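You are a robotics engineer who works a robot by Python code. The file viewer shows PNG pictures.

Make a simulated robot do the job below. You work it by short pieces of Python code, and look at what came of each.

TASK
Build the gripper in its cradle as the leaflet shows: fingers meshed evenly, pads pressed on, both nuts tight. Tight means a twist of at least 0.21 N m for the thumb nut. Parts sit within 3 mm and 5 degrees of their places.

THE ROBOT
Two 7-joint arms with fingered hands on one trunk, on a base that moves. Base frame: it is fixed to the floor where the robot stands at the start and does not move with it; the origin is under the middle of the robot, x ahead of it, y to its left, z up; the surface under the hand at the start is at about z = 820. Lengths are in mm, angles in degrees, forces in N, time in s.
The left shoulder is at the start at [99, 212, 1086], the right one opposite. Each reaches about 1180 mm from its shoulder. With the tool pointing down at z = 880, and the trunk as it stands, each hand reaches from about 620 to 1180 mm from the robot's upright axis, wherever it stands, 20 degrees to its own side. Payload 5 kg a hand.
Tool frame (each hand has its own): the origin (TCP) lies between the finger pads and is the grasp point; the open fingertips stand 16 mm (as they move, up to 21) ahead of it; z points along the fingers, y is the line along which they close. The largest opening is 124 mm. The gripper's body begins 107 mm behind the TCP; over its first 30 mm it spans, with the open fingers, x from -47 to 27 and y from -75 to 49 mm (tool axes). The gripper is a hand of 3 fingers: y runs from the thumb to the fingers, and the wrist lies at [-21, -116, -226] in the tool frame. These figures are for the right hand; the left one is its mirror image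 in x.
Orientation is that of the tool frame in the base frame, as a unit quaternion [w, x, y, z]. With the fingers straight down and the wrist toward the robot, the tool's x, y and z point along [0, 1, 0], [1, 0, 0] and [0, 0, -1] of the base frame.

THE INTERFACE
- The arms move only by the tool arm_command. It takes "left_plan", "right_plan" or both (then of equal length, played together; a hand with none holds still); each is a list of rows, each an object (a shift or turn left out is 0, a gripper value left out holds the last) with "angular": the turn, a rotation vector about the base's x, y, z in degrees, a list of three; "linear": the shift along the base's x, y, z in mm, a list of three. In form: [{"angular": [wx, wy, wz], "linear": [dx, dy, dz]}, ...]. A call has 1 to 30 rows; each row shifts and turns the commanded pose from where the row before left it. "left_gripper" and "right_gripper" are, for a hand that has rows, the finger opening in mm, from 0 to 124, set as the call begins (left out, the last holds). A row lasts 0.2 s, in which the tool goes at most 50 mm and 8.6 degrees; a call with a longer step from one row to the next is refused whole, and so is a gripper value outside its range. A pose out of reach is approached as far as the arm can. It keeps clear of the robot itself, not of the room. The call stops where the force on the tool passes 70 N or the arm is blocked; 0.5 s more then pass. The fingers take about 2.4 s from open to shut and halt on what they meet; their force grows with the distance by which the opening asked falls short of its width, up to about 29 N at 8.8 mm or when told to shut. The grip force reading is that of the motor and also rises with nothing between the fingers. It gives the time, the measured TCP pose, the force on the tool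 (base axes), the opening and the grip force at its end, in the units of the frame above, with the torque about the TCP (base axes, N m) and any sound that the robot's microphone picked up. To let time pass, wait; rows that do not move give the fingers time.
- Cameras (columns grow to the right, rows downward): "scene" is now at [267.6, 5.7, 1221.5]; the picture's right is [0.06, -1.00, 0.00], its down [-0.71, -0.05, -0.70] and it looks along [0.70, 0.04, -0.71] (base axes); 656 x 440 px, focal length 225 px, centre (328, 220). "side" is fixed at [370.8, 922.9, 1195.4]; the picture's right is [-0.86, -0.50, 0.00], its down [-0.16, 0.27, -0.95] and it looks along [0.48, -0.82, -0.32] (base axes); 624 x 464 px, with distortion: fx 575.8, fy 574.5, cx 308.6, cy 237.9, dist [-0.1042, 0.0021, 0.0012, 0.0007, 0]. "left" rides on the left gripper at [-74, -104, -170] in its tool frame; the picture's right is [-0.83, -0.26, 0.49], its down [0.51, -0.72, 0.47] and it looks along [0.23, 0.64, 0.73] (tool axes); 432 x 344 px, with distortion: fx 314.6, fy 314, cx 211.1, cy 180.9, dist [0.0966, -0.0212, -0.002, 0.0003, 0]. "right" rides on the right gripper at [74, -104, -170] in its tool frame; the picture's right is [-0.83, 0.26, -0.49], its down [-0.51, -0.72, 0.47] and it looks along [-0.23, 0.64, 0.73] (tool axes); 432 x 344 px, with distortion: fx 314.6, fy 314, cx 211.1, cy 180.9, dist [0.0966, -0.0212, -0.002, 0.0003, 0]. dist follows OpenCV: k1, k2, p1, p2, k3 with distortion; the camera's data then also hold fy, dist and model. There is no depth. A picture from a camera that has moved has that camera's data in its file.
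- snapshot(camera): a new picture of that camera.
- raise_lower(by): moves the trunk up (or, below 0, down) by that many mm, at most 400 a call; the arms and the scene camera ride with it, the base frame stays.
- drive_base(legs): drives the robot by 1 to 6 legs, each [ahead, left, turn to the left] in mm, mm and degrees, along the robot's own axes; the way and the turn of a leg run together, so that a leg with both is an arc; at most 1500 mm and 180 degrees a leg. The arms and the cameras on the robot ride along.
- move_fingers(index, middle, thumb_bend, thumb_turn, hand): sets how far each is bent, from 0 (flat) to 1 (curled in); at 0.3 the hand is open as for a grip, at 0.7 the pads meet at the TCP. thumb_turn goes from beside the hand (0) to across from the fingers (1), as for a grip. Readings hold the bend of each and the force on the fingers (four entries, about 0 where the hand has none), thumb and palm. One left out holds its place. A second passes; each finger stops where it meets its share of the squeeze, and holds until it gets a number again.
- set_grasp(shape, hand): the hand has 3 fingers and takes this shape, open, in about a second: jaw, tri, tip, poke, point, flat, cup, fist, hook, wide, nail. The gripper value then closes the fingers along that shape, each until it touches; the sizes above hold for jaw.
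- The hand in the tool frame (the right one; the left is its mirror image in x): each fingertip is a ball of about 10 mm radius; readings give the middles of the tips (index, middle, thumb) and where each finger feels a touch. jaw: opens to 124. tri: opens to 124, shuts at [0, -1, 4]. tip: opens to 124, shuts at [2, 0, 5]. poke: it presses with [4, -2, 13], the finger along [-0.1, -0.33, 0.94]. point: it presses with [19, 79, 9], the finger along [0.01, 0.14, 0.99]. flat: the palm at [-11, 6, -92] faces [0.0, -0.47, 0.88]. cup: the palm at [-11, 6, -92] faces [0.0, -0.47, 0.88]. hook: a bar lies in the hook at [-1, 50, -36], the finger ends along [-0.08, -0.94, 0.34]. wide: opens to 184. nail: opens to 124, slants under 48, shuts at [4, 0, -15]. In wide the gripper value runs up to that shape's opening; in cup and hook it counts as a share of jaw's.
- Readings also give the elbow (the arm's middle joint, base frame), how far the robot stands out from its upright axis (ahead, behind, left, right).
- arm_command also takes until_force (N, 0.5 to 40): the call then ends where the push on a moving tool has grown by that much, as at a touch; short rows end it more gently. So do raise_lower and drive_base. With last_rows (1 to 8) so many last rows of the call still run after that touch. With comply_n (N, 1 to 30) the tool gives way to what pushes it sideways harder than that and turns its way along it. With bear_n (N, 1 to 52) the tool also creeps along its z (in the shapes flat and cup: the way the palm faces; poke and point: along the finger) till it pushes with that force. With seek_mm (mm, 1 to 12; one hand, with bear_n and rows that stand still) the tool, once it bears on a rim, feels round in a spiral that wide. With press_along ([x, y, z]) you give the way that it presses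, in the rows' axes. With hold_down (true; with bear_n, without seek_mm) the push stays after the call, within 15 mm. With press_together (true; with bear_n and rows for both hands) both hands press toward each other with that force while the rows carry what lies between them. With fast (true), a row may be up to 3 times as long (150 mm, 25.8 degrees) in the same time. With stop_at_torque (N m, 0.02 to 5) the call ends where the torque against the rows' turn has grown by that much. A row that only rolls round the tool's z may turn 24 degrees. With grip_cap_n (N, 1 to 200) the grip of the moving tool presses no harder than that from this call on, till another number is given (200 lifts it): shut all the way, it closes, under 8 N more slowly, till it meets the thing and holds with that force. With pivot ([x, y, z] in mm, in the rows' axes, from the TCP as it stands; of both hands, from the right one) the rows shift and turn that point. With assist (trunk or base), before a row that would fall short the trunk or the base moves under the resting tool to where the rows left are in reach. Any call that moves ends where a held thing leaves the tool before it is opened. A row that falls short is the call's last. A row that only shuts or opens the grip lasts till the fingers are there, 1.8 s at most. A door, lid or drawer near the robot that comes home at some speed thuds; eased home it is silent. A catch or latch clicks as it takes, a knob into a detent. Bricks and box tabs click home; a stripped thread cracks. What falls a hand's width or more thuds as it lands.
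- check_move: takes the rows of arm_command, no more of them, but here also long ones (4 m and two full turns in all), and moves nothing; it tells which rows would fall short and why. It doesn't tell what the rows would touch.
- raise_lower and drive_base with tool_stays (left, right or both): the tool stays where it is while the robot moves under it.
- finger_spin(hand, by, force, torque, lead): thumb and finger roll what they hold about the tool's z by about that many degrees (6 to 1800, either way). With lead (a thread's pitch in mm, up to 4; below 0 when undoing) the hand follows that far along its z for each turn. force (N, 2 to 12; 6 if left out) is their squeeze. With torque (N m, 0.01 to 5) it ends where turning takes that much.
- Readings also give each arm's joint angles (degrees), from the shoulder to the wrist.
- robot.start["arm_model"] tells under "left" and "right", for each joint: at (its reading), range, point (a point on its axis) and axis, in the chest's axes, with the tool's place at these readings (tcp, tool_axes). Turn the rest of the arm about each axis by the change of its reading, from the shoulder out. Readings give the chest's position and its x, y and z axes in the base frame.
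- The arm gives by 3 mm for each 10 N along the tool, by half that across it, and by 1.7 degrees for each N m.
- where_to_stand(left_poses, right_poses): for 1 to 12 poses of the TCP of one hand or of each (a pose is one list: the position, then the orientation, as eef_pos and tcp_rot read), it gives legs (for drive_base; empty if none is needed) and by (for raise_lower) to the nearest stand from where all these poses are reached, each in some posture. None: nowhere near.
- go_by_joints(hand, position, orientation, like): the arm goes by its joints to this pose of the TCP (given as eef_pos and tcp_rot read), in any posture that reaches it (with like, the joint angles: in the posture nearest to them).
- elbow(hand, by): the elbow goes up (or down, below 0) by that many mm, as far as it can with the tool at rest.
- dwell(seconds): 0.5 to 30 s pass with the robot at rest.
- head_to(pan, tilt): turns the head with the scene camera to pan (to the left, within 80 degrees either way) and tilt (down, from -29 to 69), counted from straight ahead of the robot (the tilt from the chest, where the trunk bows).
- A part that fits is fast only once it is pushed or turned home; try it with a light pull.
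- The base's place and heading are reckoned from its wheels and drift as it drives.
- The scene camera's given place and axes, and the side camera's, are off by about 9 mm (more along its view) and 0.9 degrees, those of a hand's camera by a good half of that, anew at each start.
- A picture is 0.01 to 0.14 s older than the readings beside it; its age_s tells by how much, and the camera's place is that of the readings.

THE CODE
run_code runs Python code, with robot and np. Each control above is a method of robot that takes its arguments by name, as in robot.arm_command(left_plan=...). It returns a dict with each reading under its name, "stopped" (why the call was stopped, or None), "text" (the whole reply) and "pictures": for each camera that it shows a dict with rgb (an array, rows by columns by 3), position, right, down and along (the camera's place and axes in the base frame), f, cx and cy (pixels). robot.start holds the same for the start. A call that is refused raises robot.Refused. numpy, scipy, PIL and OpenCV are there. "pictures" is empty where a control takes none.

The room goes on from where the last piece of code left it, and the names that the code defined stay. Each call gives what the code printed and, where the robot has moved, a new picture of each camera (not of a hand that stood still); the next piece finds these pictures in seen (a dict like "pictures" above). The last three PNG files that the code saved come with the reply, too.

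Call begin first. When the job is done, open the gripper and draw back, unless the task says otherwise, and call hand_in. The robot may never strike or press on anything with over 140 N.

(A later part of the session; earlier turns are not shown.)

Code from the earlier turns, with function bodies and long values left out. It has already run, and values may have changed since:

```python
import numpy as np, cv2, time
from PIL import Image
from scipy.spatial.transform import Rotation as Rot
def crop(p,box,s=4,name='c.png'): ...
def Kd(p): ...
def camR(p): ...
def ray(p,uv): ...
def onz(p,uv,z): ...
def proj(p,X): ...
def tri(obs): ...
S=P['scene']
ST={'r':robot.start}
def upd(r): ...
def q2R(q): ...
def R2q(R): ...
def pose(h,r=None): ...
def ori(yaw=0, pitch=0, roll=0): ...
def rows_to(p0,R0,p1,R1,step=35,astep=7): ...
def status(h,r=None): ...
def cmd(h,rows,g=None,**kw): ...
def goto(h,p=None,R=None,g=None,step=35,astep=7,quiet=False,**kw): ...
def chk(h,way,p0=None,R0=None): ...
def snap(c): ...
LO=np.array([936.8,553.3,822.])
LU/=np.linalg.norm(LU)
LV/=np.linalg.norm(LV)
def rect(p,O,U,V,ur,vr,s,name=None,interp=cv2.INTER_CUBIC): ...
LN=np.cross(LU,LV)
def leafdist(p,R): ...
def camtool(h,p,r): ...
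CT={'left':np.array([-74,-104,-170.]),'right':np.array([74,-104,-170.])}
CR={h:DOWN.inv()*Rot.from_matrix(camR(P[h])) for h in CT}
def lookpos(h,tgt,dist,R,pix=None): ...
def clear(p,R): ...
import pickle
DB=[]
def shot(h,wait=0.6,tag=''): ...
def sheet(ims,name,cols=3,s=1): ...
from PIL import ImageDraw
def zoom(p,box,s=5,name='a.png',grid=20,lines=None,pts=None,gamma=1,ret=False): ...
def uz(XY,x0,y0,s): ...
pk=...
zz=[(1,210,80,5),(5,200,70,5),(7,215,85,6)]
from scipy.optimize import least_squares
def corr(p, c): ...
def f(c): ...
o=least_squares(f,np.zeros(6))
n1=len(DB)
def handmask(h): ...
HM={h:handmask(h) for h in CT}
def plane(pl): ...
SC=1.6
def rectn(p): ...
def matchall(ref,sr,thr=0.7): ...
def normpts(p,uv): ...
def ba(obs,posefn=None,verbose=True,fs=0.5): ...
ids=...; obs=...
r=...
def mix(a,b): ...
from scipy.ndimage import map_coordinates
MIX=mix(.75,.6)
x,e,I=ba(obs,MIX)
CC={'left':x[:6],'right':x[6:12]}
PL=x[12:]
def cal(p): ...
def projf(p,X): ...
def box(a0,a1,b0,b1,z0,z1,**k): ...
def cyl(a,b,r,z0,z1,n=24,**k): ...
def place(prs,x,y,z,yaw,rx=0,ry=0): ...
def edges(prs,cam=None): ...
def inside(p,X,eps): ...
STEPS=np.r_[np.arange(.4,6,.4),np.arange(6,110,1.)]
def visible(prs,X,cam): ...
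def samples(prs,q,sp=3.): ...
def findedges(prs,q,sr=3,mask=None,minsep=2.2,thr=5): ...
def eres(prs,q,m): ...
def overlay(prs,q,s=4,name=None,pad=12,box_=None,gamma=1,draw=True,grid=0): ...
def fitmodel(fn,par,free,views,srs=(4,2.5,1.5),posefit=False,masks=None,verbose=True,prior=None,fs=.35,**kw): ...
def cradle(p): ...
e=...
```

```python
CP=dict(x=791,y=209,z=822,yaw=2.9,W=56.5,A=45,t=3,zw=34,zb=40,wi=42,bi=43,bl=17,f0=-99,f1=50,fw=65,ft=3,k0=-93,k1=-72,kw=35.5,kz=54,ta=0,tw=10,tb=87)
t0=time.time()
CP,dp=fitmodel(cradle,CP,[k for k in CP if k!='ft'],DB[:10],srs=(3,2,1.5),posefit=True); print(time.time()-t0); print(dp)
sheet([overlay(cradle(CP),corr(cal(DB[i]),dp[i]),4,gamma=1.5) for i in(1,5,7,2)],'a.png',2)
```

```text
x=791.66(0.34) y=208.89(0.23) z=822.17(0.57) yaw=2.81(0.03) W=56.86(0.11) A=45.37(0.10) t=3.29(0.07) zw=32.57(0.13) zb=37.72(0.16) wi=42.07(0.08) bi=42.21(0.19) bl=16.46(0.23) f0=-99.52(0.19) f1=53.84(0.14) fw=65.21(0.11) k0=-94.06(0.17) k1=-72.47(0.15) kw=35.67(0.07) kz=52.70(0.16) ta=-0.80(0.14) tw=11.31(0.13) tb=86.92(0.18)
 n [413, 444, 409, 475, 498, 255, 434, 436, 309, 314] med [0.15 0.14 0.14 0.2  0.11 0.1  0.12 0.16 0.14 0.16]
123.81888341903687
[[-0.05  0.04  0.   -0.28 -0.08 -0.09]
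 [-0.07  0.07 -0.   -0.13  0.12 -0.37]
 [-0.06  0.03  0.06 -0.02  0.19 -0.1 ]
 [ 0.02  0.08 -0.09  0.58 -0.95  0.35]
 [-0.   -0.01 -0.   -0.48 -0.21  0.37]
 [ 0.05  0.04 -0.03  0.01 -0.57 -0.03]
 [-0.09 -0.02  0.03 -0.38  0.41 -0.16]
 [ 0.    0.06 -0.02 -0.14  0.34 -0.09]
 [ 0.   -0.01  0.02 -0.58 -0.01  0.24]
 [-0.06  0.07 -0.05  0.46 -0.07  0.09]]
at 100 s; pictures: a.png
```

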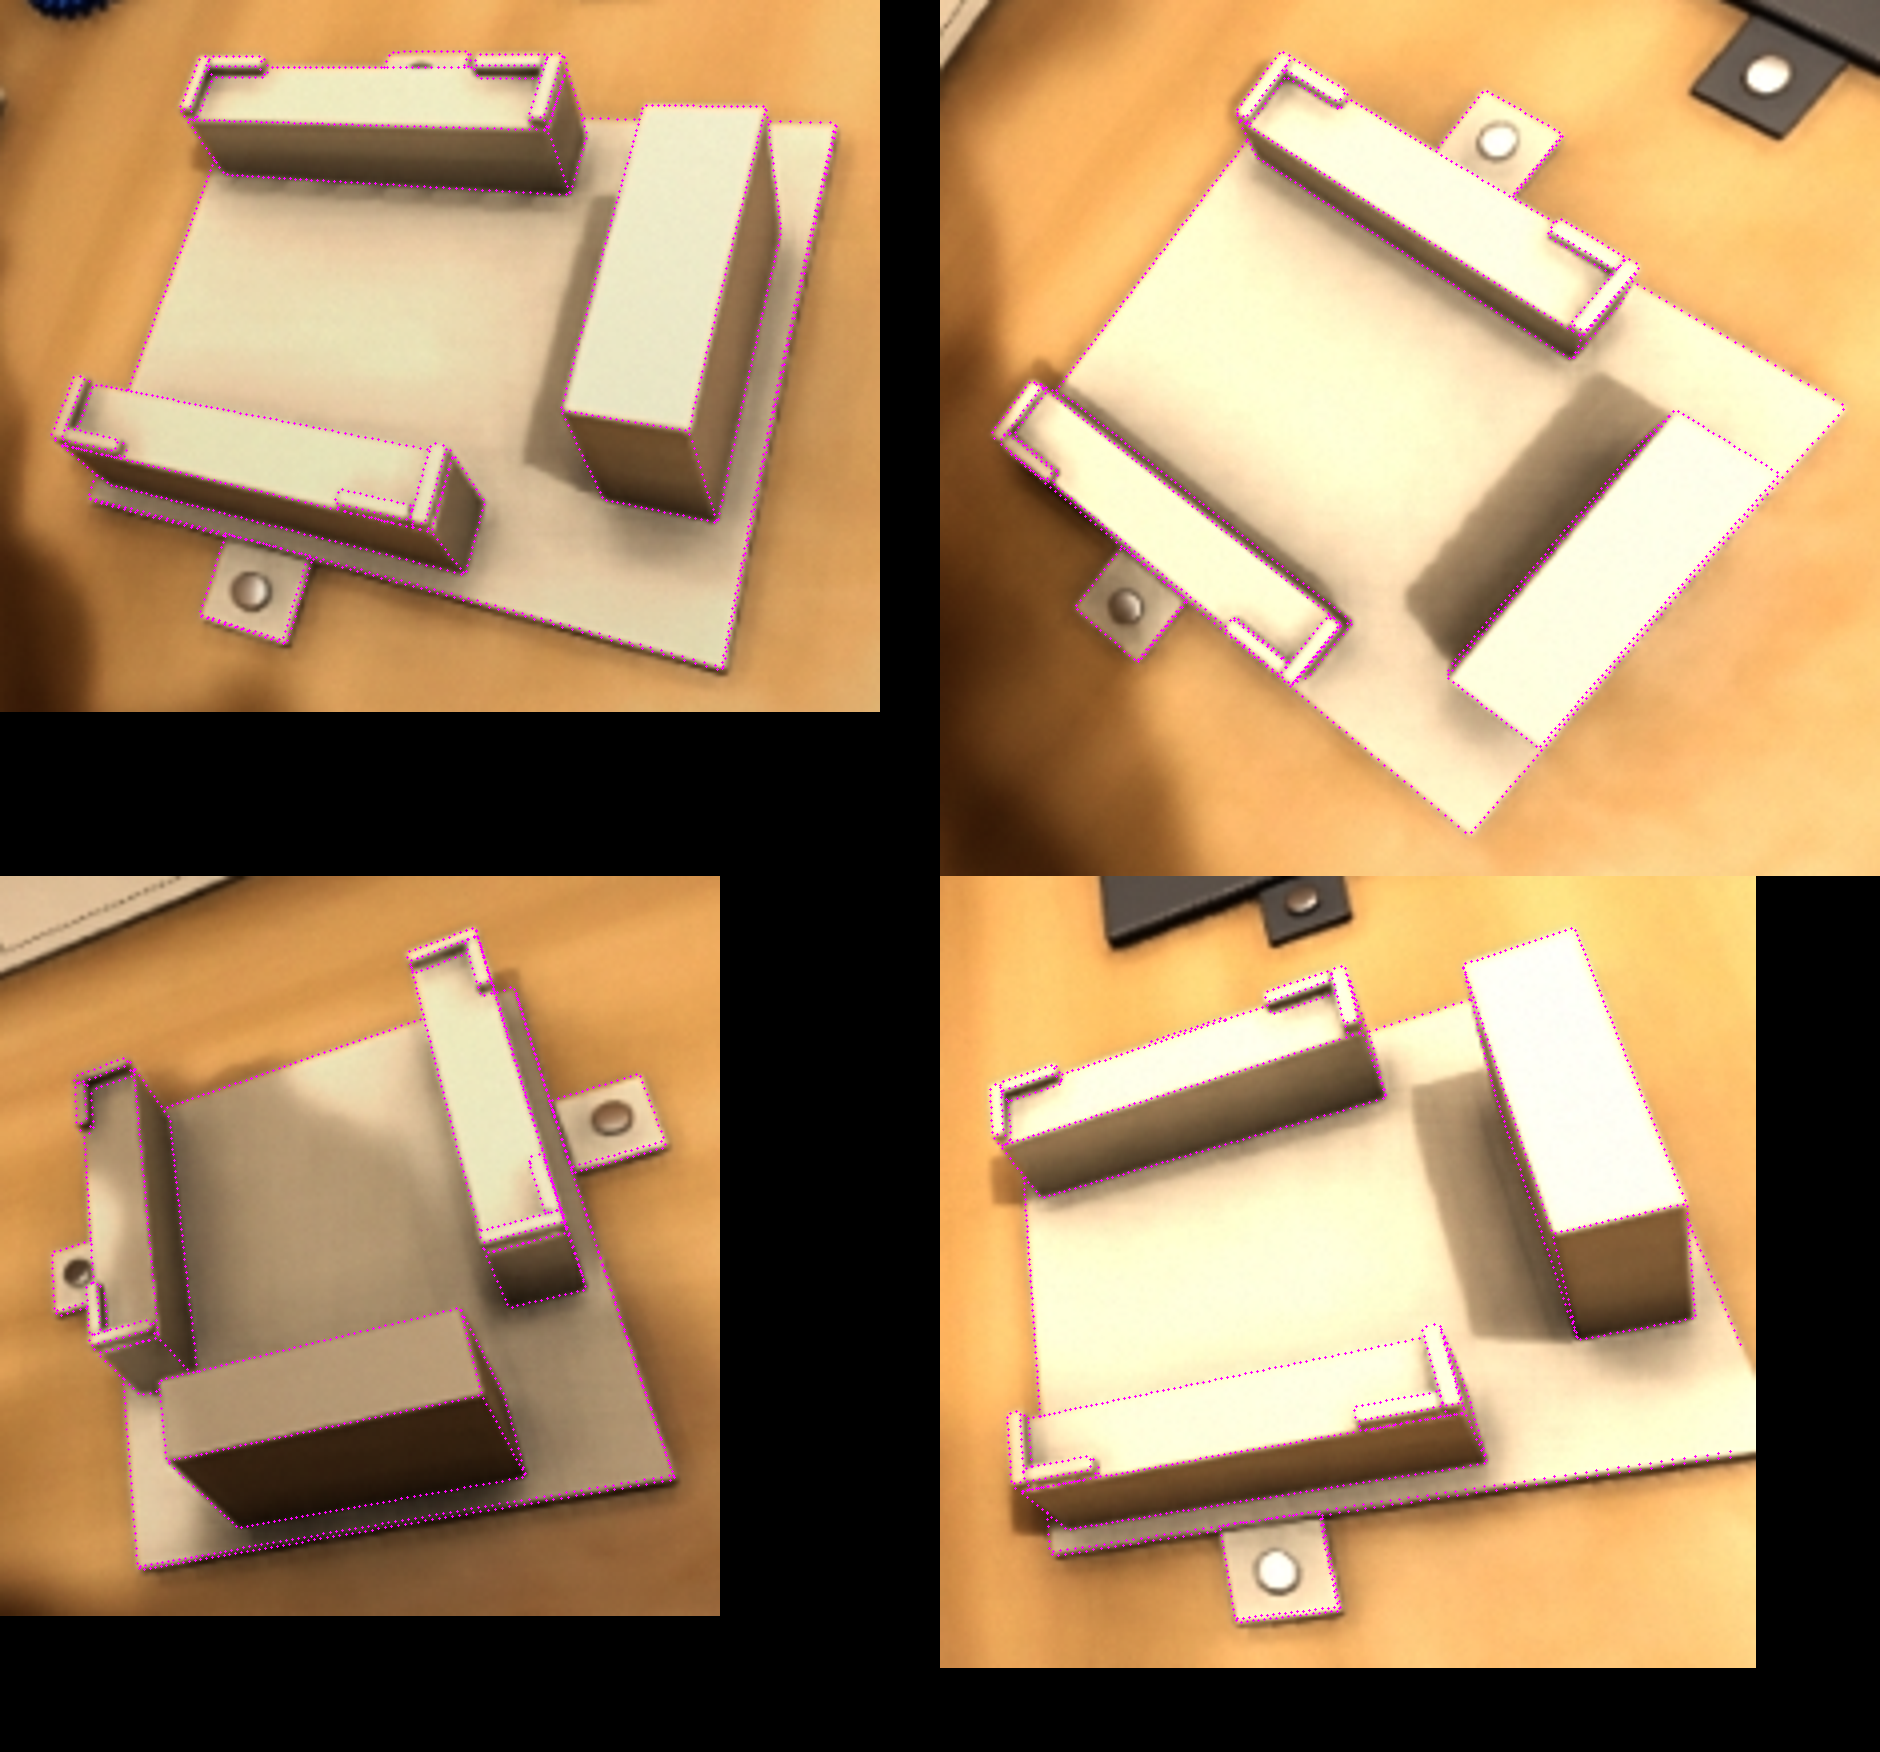

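```python
SG=np.array([.08]*3+[.5]*3)
def cpos(q,d): return corr(q,d)
def fitmodel(fn,par,free,views,srs=(4,2.5,1.5),posefit=False,masks=None,verbose=True,prior=None,fs=.35,its=4,sg=None,ret=False,**kw):
    par=dict(par); qs=[cal(p) for p in views]; nv=len(qs); dp=np.zeros((nv,6)); nf=len(free); x0=np.array([par[k] for k in free],float); x=x0.copy()
    sg=SG if sg is None else np.array(sg)
    ps=np.array([(prior or {}).get(k,10.) for k in free]); mk=lambda x:fn(dict(par,**dict(zip(free,x))))
    for sr in srs:
        ms=[findedges(mk(x),corr(q,d),sr,(masks[i] if masks else HM.get(q['h'])),**kw) for i,(q,d) in enumerate(zip(qs,dp))]
        for it in range(its):
            n=nf+6*nv*posefit; H=np.zeros((n,n)); g=np.zeros(n)
            H[:nf,:nf]+=np.diag(1/ps**2); g[:nf]+=(x-x0)/ps**2
            m0=mk(x); mp=[mk(x+.01*np.eye(nf)[k]) for k in range(nf)]; rs=[]
            for i,(q,m) in enumerate(zip(qs,ms)):
                qq=corr(q,dp[i]); A,B,_=edges(m0,qq['position']); X=A[m[0]]+(B-A)[m[0]]*m[1][:,None]
                r=((projf(qq,X)-m[2])*m[3]).sum(1); rs.append(r)
                J=[(eres(a,qq,m)-r)/.01 for a in mp]; ix=list(range(nf))
                if posefit:
                    J+=[(((projf(corr(q,dp[i]+.01*np.eye(6)[k]),X)-m[2])*m[3]).sum(1)-r)/.01 for k in range(6)]; j=list(range(nf+6*i,nf+6*i+6)); ix+=j
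                    H[j,j]+=1/sg**2; g[j]+=dp[i]/sg**2
                J=np.array(J).T.reshape(len(r),len(ix)); c=max(fs,1.5*np.median(np.abs(r))) if len(r) else fs; w=.25/c**2/(1+(r/c)**2)
                H[np.ix_(ix,ix)]+=J.T@(J*w[:,None]); g[ix]+=J.T@(r*w)
            d=-np.linalg.solve(H,g); x+=d[:nf]
            if posefit: dp+=d[nf:].reshape(-1,6)
    par.update(dict(zip(free,x))); sd=np.sqrt(np.diag(np.linalg.inv(H)))
    if verbose:
        print(' '.join('%s=%.2f(%.2f)'%(k,par[k],s_) for k,s_ in zip(free,sd))); print(' n',[len(r) for r in rs],'med',np.array([np.median(np.abs(r)) if len(r) else 0 for r in rs]))
    return (par,dp,ms) if ret else (par,dp)
ci=list(range(10))+list(range(n1+7,n1+14))
t0=time.time()
_,dpc,ms=fitmodel(cradle,CP,[],[DB[i] for i in ci],srs=(6,3,1.5),posefit=True,sg=[.4]*3+[3]*3,ret=True); print(time.time()-t0,dpc[10:])
# joint adjustment
def joint(obs,ms,ci,its=6):
    global CC,PL,CP
    ck=[k for k in CP if k!='ft']; I=obs[:,0].astype(int);J=obs[:,1].astype(int); vi=sorted(set(I)|set(ci)); npnt=J.max()+1
    uvp=np.array([(-20+x/SC,320-y/SC) for x,y in ids])[:npnt].astype(float); uv0=uvp.copy()
    x=np.r_[CC['left'],CC['right'],PL,[CP[k] for k in ck]]; ng=len(x); dp=np.zeros((len(vi),6)); base={i:MIX(DB[i]) for i in vi}
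    for it in range(its):
        n=ng+6*len(vi)+2*npnt; H=np.zeros((n,n)); g=np.zeros(n); o=ng+6*len(vi)
        H[range(o,n),range(o,n)]+=1/400; g[o:]+=(uvp-uv0).ravel()/400; H[range(ng),range(ng)]+=1e-4
        for a,i in enumerate(vi):
            ho=0 if DB[i]['h']=='left' else 6; jj=J[I==i]; m=ms[ci.index(i)] if i in ci else None
            def res(x,d,du=0):
                q=corr(corr(base[i],x[ho:ho+6]),d); O,U,V=plane(x[12:15]); u=uvp[jj]+du
                r=(projf(q,O+u[:,:1]*U+u[:,1:]*V)-obs[I==i,2:]).ravel()
                return np.r_[r,eres(cradle(dict(CP,**dict(zip(ck,x[15:])))),q,m)] if m else r
            r=res(x,dp[a]); gi=list(range(ho,ho+6))+[12,13,14]+(list(range(15,ng)) if m else [])
            Jm=np.zeros((len(r),n))
            for k in gi: Jm[:,k]=(res(x+.01*np.eye(ng)[k],dp[a])-r)/.01
            for k in range(6): Jm[:,ng+6*a+k]=(res(x,dp[a]+.01*np.eye(6)[k])-r)/.01
            for k in range(2): Jm[np.arange(2*len(jj)),o+2*np.repeat(jj,2)+k]=((res(x,dp[a],.01*np.eye(2)[k])-r)/.01)[:2*len(jj)]
            c=max(.25,1.5*np.median(np.abs(r))); w=.25/c**2/(1+(r/c)**2); H+=Jm.T@(Jm*w[:,None]); g+=Jm.T@(r*w)
            j=list(range(ng+6*a,ng+6*a+6)); H[j,j]+=1/SG**2; g[j]+=dp[a]/SG**2
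        d=-np.linalg.solve(H,g); x+=d[:ng]; dp+=d[ng:o].reshape(-1,6); uvp+=d[o:].reshape(-1,2)
    print(x[:15]); print(np.sqrt(np.diag(np.linalg.inv(H)))[:19]); print(dp.std(0))
    CC['left']=x[:6].copy();CC['right']=x[6:12].copy();PL=x[12:15].copy(); CP.update(dict(zip(ck,x[15:]))); print({k:round(float(v),2) for k,v in CP.items()})
    return vi,dp
vi,dpj=joint(obs,ms,ci); print(time.time()-t0)
```

```text
n [413, 445, 413, 476, 495, 253, 422, 440, 310, 317, 354, 383, 400, 385, 419, 425, 356] med [0.13 0.12 0.14 0.17 0.1  0.09 0.12 0.14 0.12 0.14 0.16 0.18 0.17 0.15 0.15 0.13 0.14]
12.71734356880188 [[ 0.23 -0.14 -0.15 -0.07  2.09  1.22]
 [ 0.32 -0.09 -0.08 -0.03  2.8   0.76]
 [ 0.26  0.03 -0.14  0.16  1.4   1.04]
 [ 0.16  0.07 -0.05 -0.62  0.87  0.84]
 [ 0.39 -0.19 -0.02  0.41  1.75  2.12]
 [ 0.42  0.02 -0.01 -0.87  2.19  1.58]
 [ 0.26 -0.05 -0.03 -0.28  2.99  1.83]]
[-0.42 -0.1  -0.4  -0.85  9.87  6.72 -0.33  0.04 -0.31  2.5   1.84 -2.88 -7.61 -0.75  2.33]
[0.04 0.04 0.05 0.35 0.33 0.48 0.05 0.05 0.05 0.37 0.35 0.51 0.05 0.07 0.4  0.24 0.23 0.43 0.05]
[0.04 0.04 0.04 0.23 0.3  0.34]
{'x': 792.06, 'y': 208.78, 'z': 822.59, 'yaw': 2.84, 'W': 57.07, 'A': 45.45, 't': 3.34, 'zw': 32.88, 'zb': 38.32, 'wi': 42.21, 'bi': 42.39, 'bl': 16.5, 'f0': -100.11, 'f1': 53.88, 'fw': 65.62, 'ft': 3.0, 'k0': -94.3, 'k1': -72.57, 'kw': 35.8, 'kz': 53.55, 'ta': -0.85, 'tw': 11.42, 'tb': 87.26}
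36.64351439476013
at 100 s; pictures: none, as the robot has not moved
```

```python
def top(q,xr,yr,z,s=3,name=None,grid=20,gamma=1):
    # picture up = +x, picture left = +y
    im=rect(q,[0,0,z],[0,-1,0],[1,0,0],(-yr[1],-yr[0]),xr,s)
    if gamma!=1: im=(255*(im/255.)**gamma).astype('u1')
    im=Image.fromarray(im); d=ImageDraw.Draw(im)
    if grid:
        for x in range(int(xr[0]//grid+1)*grid,int(xr[1]),grid):
            Y=(xr[1]-x)*s; d.text((2,Y-5),str(x),fill=(255,0,0))
            for y in range(int(yr[0]//grid+1)*grid,int(yr[1]),grid):
                X=(yr[1]-y)*s; d.line([(X-2,Y),(X+2,Y)],fill=(0,120,255)); d.line([(X,Y-2),(X,Y+2)],fill=(0,120,255))
        for y in range(int(yr[0]//grid+1)*grid,int(yr[1]),grid): d.text(((yr[1]-y)*s-8,2),str(y),fill=(255,0,0))
    if name: im.save(name)
    return im
sheet([top(cal(DB[i]),(900,1220),(-100,220),822,2.8) for i in(n1+5,n1+1,14,18)],'a.png',2)
O,U,V=plane(PL); print(O,U,V)
rect(cal(DB[18]),O,U,V,(200,450),(-20,320),2,'b.png');
```

```text
[923.92 552.56 828.19] [ 0.05 -1.    0.01] [0.5  0.03 0.87]
at 100 s; pictures: a.png, b.png
```

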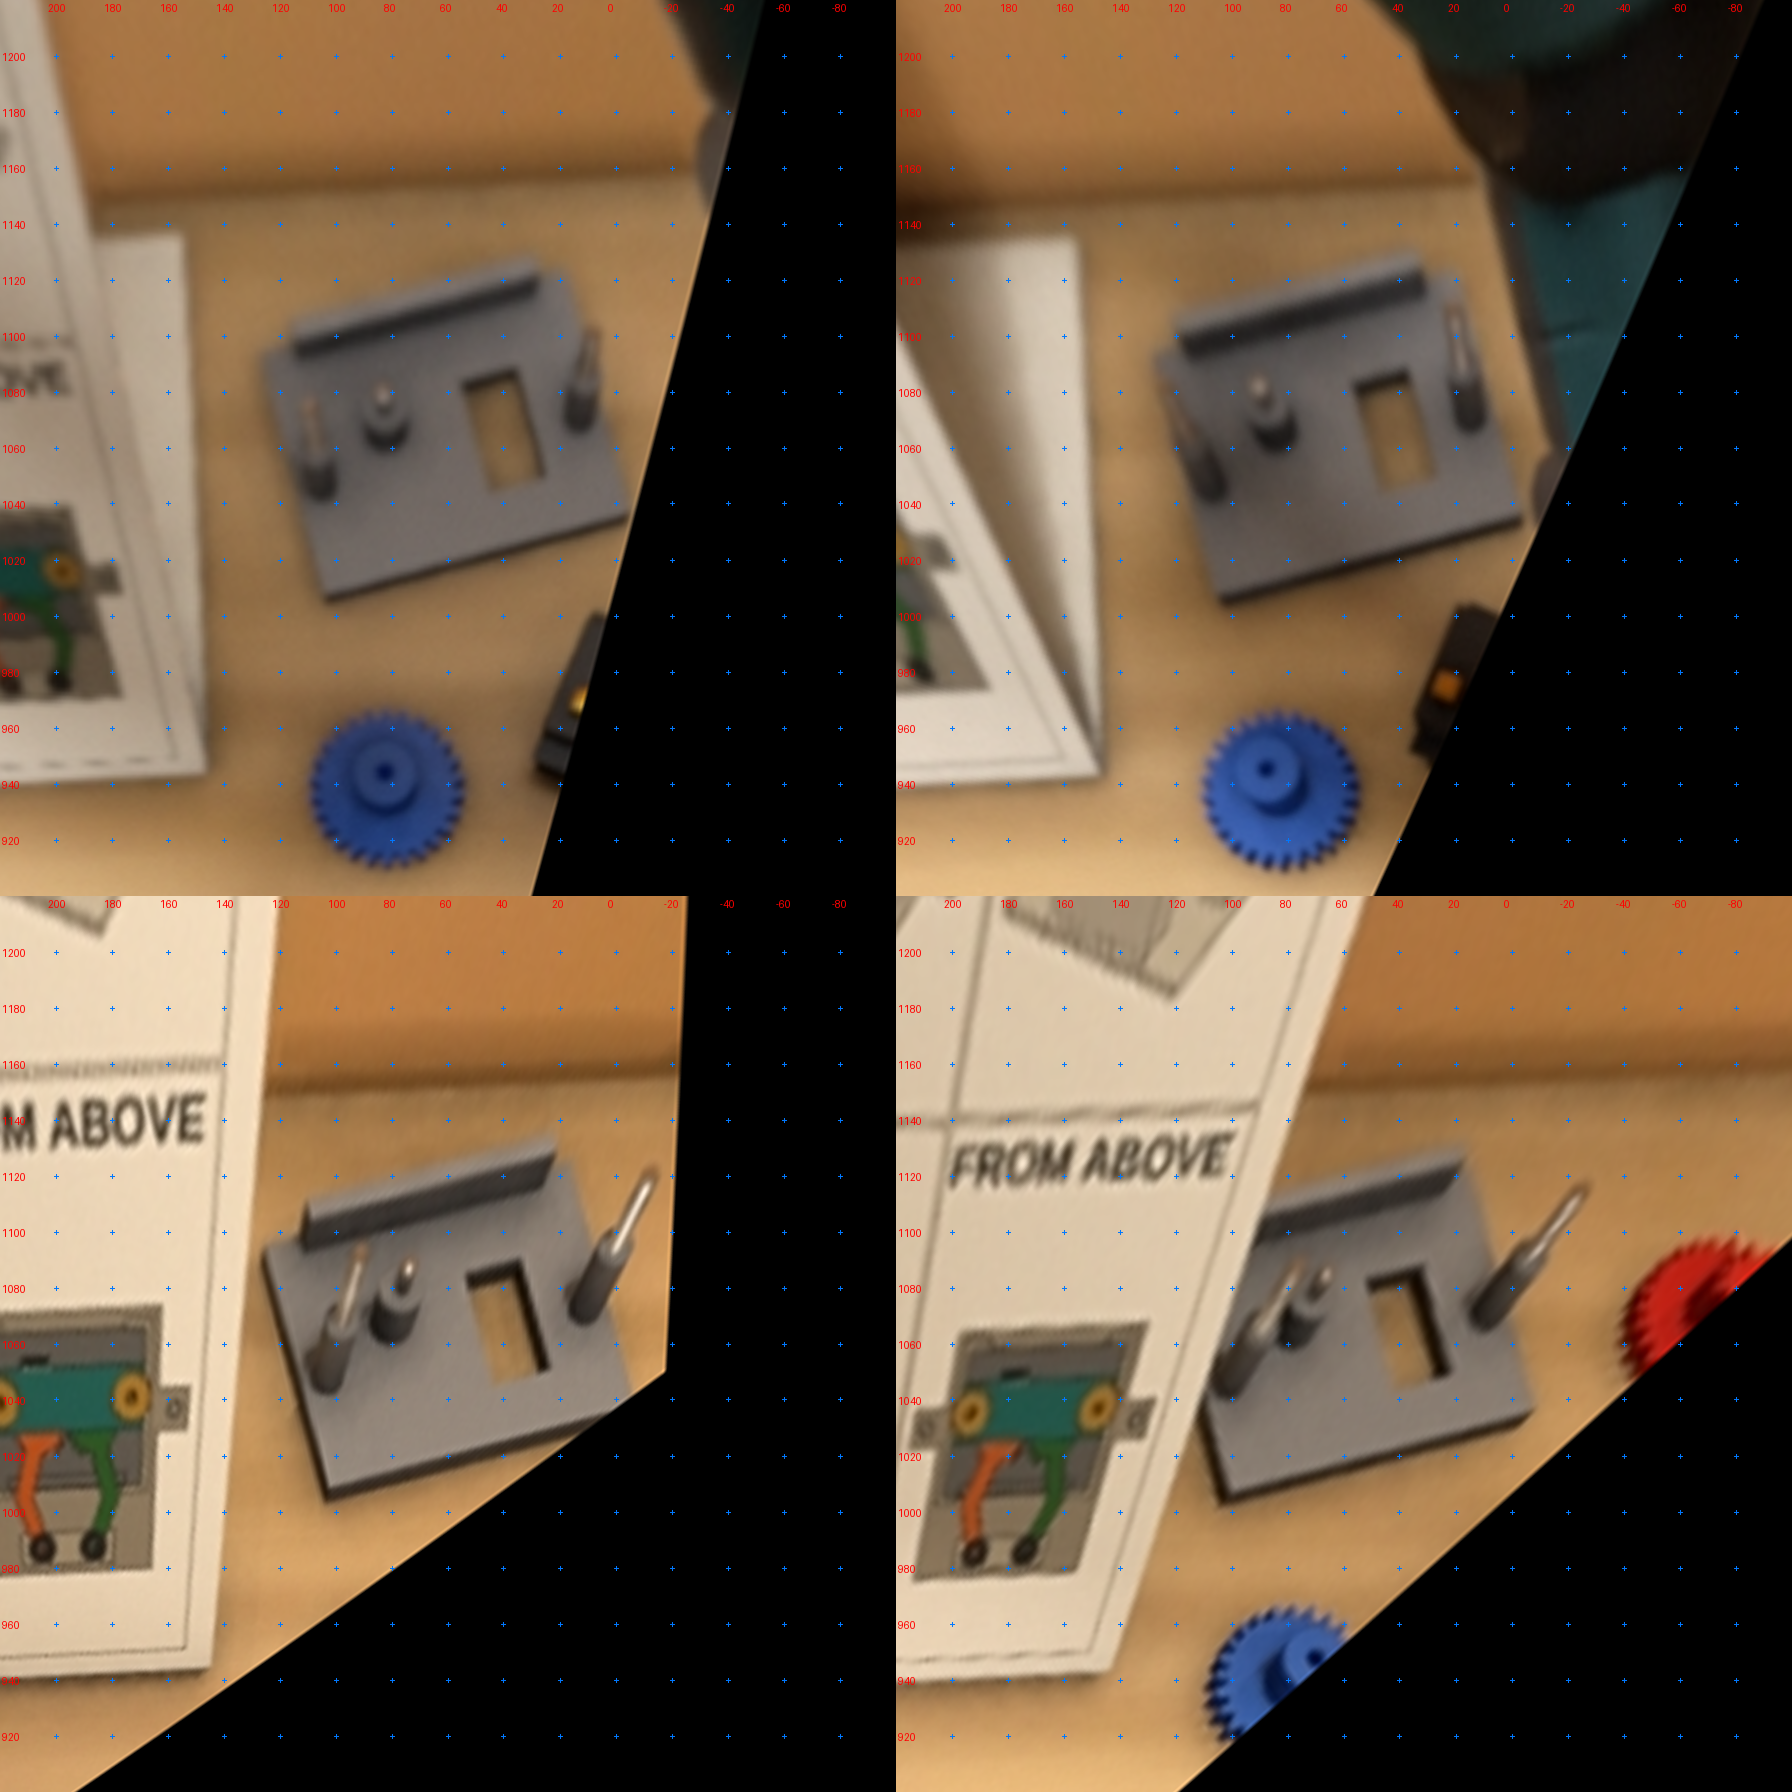

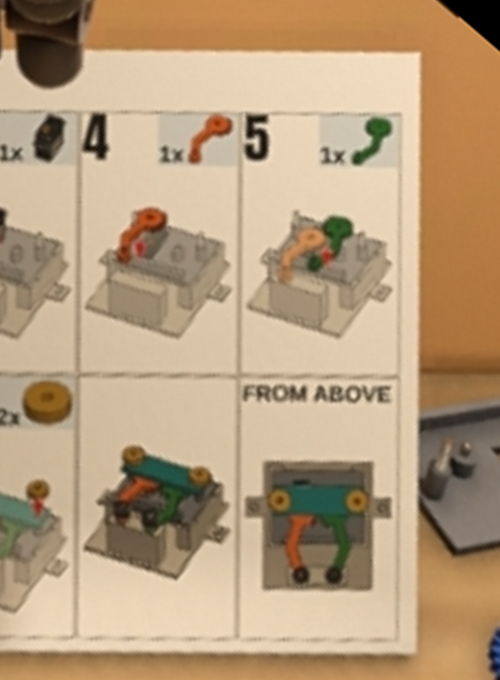

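```python
def chk(h,way,full=False):
    p0,R0=pose(h); rows=[]
    for p,R in way:
        rows.append({'linear':[float(a) for a in np.array(p)-p0],'angular':[float(a) for a in (R*R0.inv()).as_rotvec(degrees=True)]}); p0=np.array(p,float);R0=R
    r=robot.check_move(**{h+'_plan':rows}); print(h,r['text'] if full else r['text'].split('\n')[0][:900]); return r
r=chk('right',[([1000,60,950],ori(15)),([1064,61,830],ori(15)),([1000,50,950],ori(15))]+[([792,209,920],ori(y)) for y in(15,60,100,130,150,165,183)]+[([792,209,860],ori(183))]); print(r.keys())
chk('left',[([800,300,1000],ori(0)),([950,60,980],ori(15)),([1064,61,830],ori(15)),([950,60,980],ori(15))]+[([792,209,920],ori(y)) for y in(15,-40,-90,-120,-140,-160,-177)]+[([792,209,860],ori(-177))])
print(robot.where_to_stand(right_poses=[[1064,61,830]+R2q(ori(15)),[792,209,860]+R2q(ori(183))])['text'])
print(robot.where_to_stand(left_poses=[[1064,61,830]+R2q(ori(15)),[792,209,860]+R2q(ori(183))])['text'])
```

```text
right right hand would fall short: row 10, 11 (row 10: joint 2, 6 at its end (1 is at the shoulder); short by 1.0 mm and 17.0 degrees; the last pose is in reach with the trunk moved by -100.0 mm; with assist the robot looks for a place from which the rows are in reach)
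dict_keys(['stopped', 'text', 'right hand would fall short', 'right fingertips at the last pose, as now bent (base frame)', 'pictures'])
left left hand would fall short: row 3, 4, 5, 6, 7, 8 (row 3: the arm would meet the other arm; short by 94.0 mm and 0.0 degrees; another posture of the arm reaches the last pose; with assist the robot looks for a place from which the rows are in reach)
legs: [[225.0, 75.0, 0.0]]
by: 0.0
legs: [[150.0, -150.0, 0.0]]
by: 0.0
at 100 s; pictures: scene, side
```

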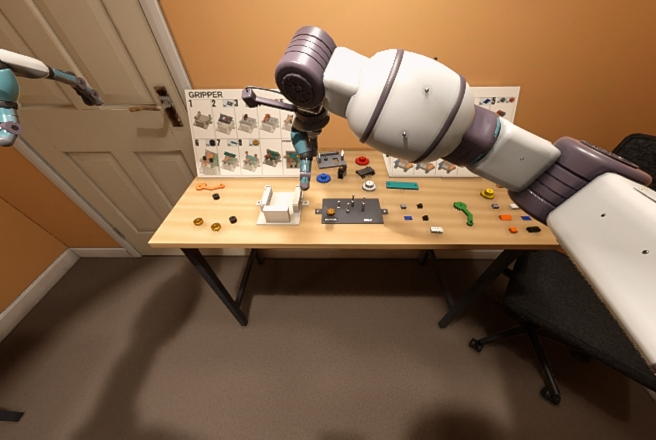

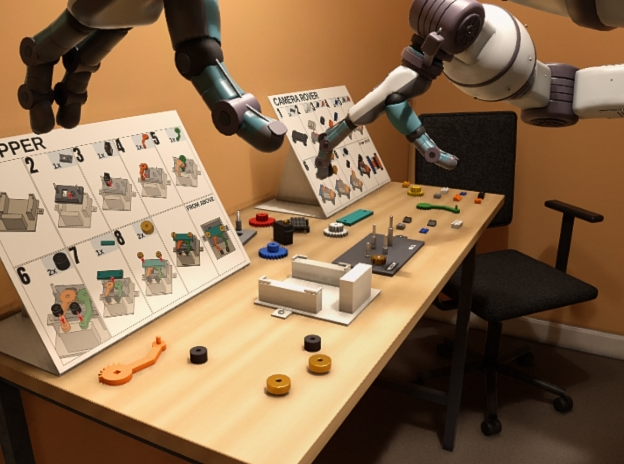

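```python
AM=robot.start['arm_model']
def fk(h,q,r=None):
    r=r or ST['r']; m=AM[h]; C=np.array(r['chest axes']).T; c=np.array(r['chest position'])
    R=np.eye(3);t=np.zeros(3);pts=[]
    for k in range(7):
        pts.append(R@m['point'][k]+t)
        a=np.array(m['axis'][k]);a/=np.linalg.norm(a); Rk=Rot.from_rotvec(a*np.radians(q[k]-m['at'][k])).as_matrix(); p=np.array(m['point'][k])
        t=R@(p-Rk@p)+t; R=R@Rk
    T=R@m['tcp']+t; Rt=R@np.array(m['tool_axes']).T
    return C@T+c,Rot.from_matrix(C@Rt),np.array(pts)@C.T+c
for h in CT:
    p,R,pts=fk(h,ST['r'][h+'_joint angles']); print(p,pose(h)[0],(R*pose(h)[1].inv()).as_rotvec(degrees=True)); print(pts)
def ik(h,p,R,q0,ez=None,r=None,w=0.002):
    lo,hi=np.array(AM[h]['range']).T; q0=np.clip(q0,lo+.5,hi-.5)
    def f(q):
        a,b,pts=fk(h,q,r); return np.r_[a-p,(b*R.inv()).as_rotvec(degrees=True)*5,(q-q0)*w,[(pts[3,2]-ez)*.02] if ez else []]
    o=least_squares(f,q0,bounds=(lo,hi),max_nfev=60); return o.x,np.linalg.norm(o.fun[:3]),np.linalg.norm(o.fun[3:6])/5,fk(h,o.x,r)[2][3]
for ez in (1100,1200,1280):
    q=np.array(ST['r']['right_joint angles'])
    for y in(15,60,100,140,165,183):
        q,e1,e2,el=ik('right',np.array([792,209,870.]),ori(y),q,ez)
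        if y>100: print(ez,y,q.round(0),round(e1,1),round(e2,1),el.round(0))
```

```text
[ 682.81  620.51 1119.93] [ 681.7  621.1 1120.2] [ 0.22 -0.08  0.02]
[[  83.4   127.9  1180.03]
 [  83.4   211.7  1180.03]
 [  95.55  354.68 1176.91]
 [ 157.11  685.73 1182.79]
 [ 292.82  695.89 1235.22]
 [ 566.94  642.58 1345.38]
 [ 600.11  642.45 1301.44]]
[713.98 101.1  993.63] [713.2 102.4 995. ] [-0.05  0.12 -0.11]
[[  83.4  -128.   1180.03]
 [  83.4  -211.7  1180.03]
 [ 216.43 -259.19 1154.56]
 [ 540.07 -337.89 1104.83]
 [ 596.58 -209.4  1144.05]
 [ 641.4    73.03 1235.82]
 [ 666.32   75.29 1186.79]]
1100 140 [110.  -6. -76.  38. 108. -95. -95.] 0.0 0.0 [ 549. -126. 1100.]
1100 165 [ 115.  -22.  -88.    9.  112. -110. -130.] 2.2 0.4 [ 511.    1. 1137.]
1100 183 [ 116.  -23.  -89.   11.  106. -115. -145.] 10.8 1.8 [ 508.    8. 1138.]
1200 140 [ 126.   -9. -122.   38.  157.  -82. -106.] 0.0 0.0 [ 552. -110. 1200.]
1200 165 [ 118.  -22. -117.    9.  141. -108. -131.] 2.2 0.4 [ 512.    0. 1137.]
1200 183 [ 116.  -23.  -91.   11.  108. -115. -145.] 10.8 1.8 [ 508.    8. 1138.]
1280 140 [ 128.  -10. -129.   39.  164.  -81. -109.] 0.0 0.0 [ 549. -101. 1212.]
1280 165 [ 119.  -23. -133.   10.  158. -107. -133.] 2.2 0.4 [ 513.   -2. 1139.]
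1280 183 [ 116.  -23.  -91.   11.  108. -115. -145.] 10.8 1.8 [ 508.    8. 1138.]
at 100 s; pictures: none, as the robot has not moved
```

```python
for sh in ((0,170),(60,170),(100,150),(100,200)):
  rr=dict(ST['r']); rr['chest position']=np.array(rr['chest position'])+[sh[0],sh[1],0]
  for ez in (1300,):
    q=np.array(ST['r']['right_joint angles'])
    for y in(15,60,100,140,165,183):
        q,e1,e2,el=ik('right',np.array([792,209,862.]),ori(y),q,ez,rr)
        if y>170 or y<20: print(sh,ez,y,q.round(0),round(e1,1),round(e2,1),el.round(0))
for u in((62,248),(0,312),(130,247),(160,247),(490,345),(570,400),(545,365)): print(u,onz(S,u,0))
print(onz(S,(500,265),450),onz(S,(640,330),450))
top(dict(S,h='scene'),(580,1200),(-680,620),822,1.3,'a.png',grid=100);
```

```text
(0, 170) 1300 15 [ 139.   22. -125.  101.   59.  -46.   82.] 0.0 0.0 [ 522. -194. 1300.]
(0, 170) 1300 183 [ 134.   -7. -147.   47.  163.  -96. -154.] 0.0 0.0 [ 550.   36. 1259.]
(60, 170) 1300 15 [ 139.   25. -124.  110.   54.  -51.   89.] 0.0 0.0 [ 575. -214. 1300.]
(60, 170) 1300 183 [ 139.   -1. -140.   64.  157.  -88. -147.] 0.0 0.0 [ 607.  -12. 1300.]
(100, 150) 1300 15 [ 139.   23. -122.  115.   52.  -56.   94.] 0.0 0.0 [ 618. -225. 1300.]
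(100, 150) 1300 183 [ 139.    2. -133.   72.  152.  -85. -139.] 0.0 0.0 [ 648.  -54. 1300.]
(100, 200) 1300 15 [ 140.   29. -124.  118.   51.  -54.   92.] 0.0 0.0 [ 598. -220. 1300.]
(100, 200) 1300 183 [ 139.    8. -132.   76.  148.  -86. -139.] 0.0 0.0 [ 646.  -52. 1300.]
(62, 248) [1085.91 1864.51    0.  ]
(0, 312) [ 654.22 1814.15    0.  ]
(130, 247) [1123.23 1410.2     0.  ]
(160, 247) [1136.14 1206.44    0.  ]
(490, 345) [ 655.14 -768.73    0.  ]
(570, 400) [  457.8  -1015.32     0.  ]
(545, 365) [ 584.3  -987.26    0.  ]
[ 815.07 -651.8   450.  ] [ 588.67 -988.86  450.  ]
at 100 s; pictures: a.png
```

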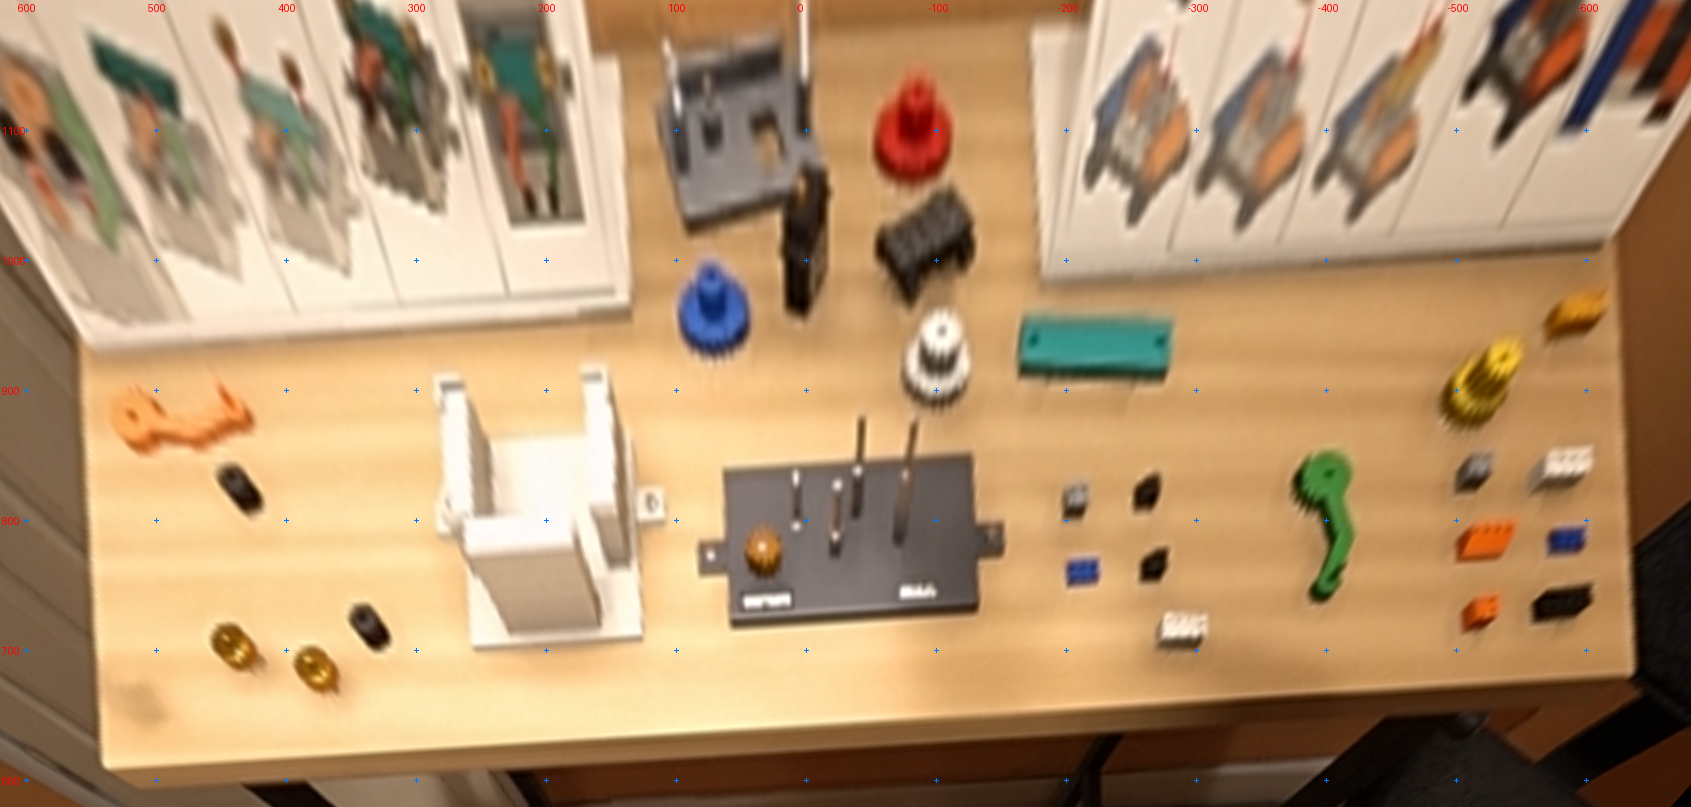

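```python
goto('right',[740,-60,1100],ori(20,0))
goto('right',[740,-250,1100],ori(20,0))
goto('left',[720,350,1100],ori(-20,0))
r=upd(robot.drive_base(legs=[[40,170,0]])); print(r['text'])
```

```text
right t 101.5 pos [ 739.6  -61.7 1099. ] ypr [20.2  -0.28 -0.2 ] F [-0.3, -0.7, 0.2] T [-0.01, 0.0, 0.01] w 183.9 gf 0.1
right t 103.2 pos [ 742.9 -249.2 1101. ] ypr [20.11 -0.1   0.35] F [0.5, 0.1, -0.8] T [0.02, -0.03, 0.0] w 183.9 gf 0.1
left t 105.4 pos [ 720.   348.5 1098.6] ypr [-19.95  -0.08   0.48] F [0.2, -0.3, -0.4] T [0.03, 0.02, 0.02] w 184.1 gf 0.0
t: 107.9
left_eef_pos: [760.2, 515.1, 1097.6]
left_tcp_rot: [-0.002, 0.82, 0.573, 0.004]
left_force: [0.6, -0.7, -0.5]
left_ft_torque: [-0.04, -0.02, 0.0]
left_width: 184.1
left_grasp_force: 0.1
left_shape: wide
left_bend: [0.15, 0.16, 0.0, 1.0]
left_finger forces: [0.1, 0.0, 0.0, 0.1, 0.1, 0.1]
left_fingertips: [[-8.1, 100.8, -18.7], [15.7, 101.8, -18.5], [1.4, -102.9, -20.0]]
left_joint angles: [108.1, 68.4, -55.7, 110.0, 80.0, -77.5, 19.5]
left_elbow: [325.4, 814.3, 1154.9]
right_eef_pos: [779.4, -83.8, 1100.6]
right_tcp_rot: [-0.003, 0.575, 0.818, -0.001]
right_force: [-0.2, -0.1, 0.7]
right_ft_torque: [0.01, -0.04, -0.01]
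right_width: 183.9
right_grasp_force: 0.1
right_shape: wide
right_bend: [0.15, 0.16, 0.0, 1.0]
right_finger forces: [0.0, 0.1, 0.1, 0.1, 0.0, 0.0]
right_fingertips: [[9.0, 100.9, -19.0], [-15.3, 100.5, -18.2], [-0.2, -103.0, -20.6]]
right_joint angles: [108.6, 57.4, -55.2, 110.4, 73.9, -82.7, 28.4]
right_elbow: [398.1, -435.1, 1138.7]
trunk travel left (down, up): [-375.0, 188.0]
robot x, y, heading: [38.3, 168.1, -0.4]
stands out: [864.0, 278.0, 736.0, 692.0]
chest position: [105.3, 167.4, 1191.8]
chest axes: [[0.8553, -0.0034, -0.5181], [0.0037, 1.0, -0.0004], [0.5181, -0.0016, 0.8553]]
head pan, tilt: [3.6, 45.5]
at 108 s; pictures: scene, right, left, side
```

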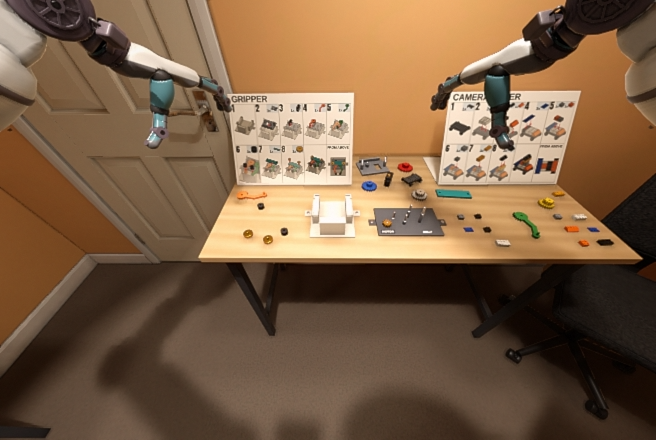

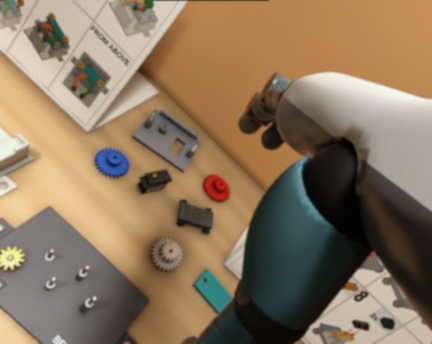

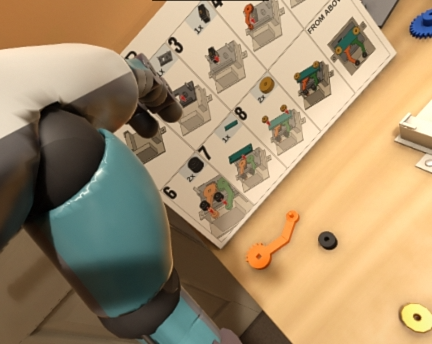

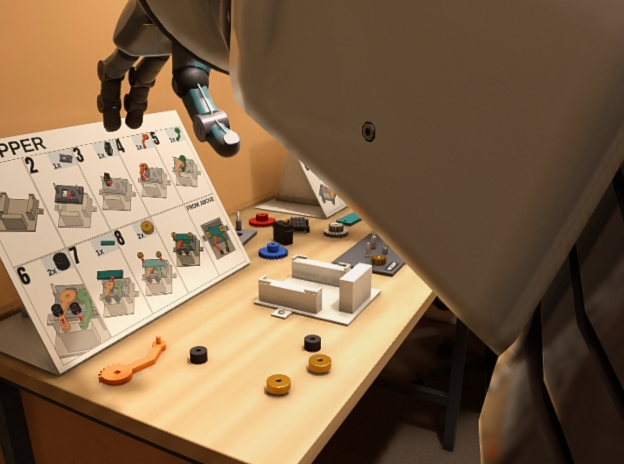

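```python
goto('left',[800,330,1050],ori(-20,0))
print(ST['r']['left_elbow'])
upd(robot.head_to(pan=70,tilt=15)); p=snap('scene'); crop(p,(0,0,656,440),2,'a.png'); print(projf(p,np.array([370.8,922.9,1195.4])))
upd(robot.head_to(pan=0,tilt=35));
```

```text
left t 110.1 pos [ 800.7  326.8 1049.1] ypr [-20.11   0.16   0.03] F [-0.6, 0.0, -0.3] T [0.02, 0.0, 0.02] w 184.1 gf 0.1
[452.4, 724.8, 1123.1]
[297.37 221.67]
at 114 s; pictures: scene, left, side, a.png
```

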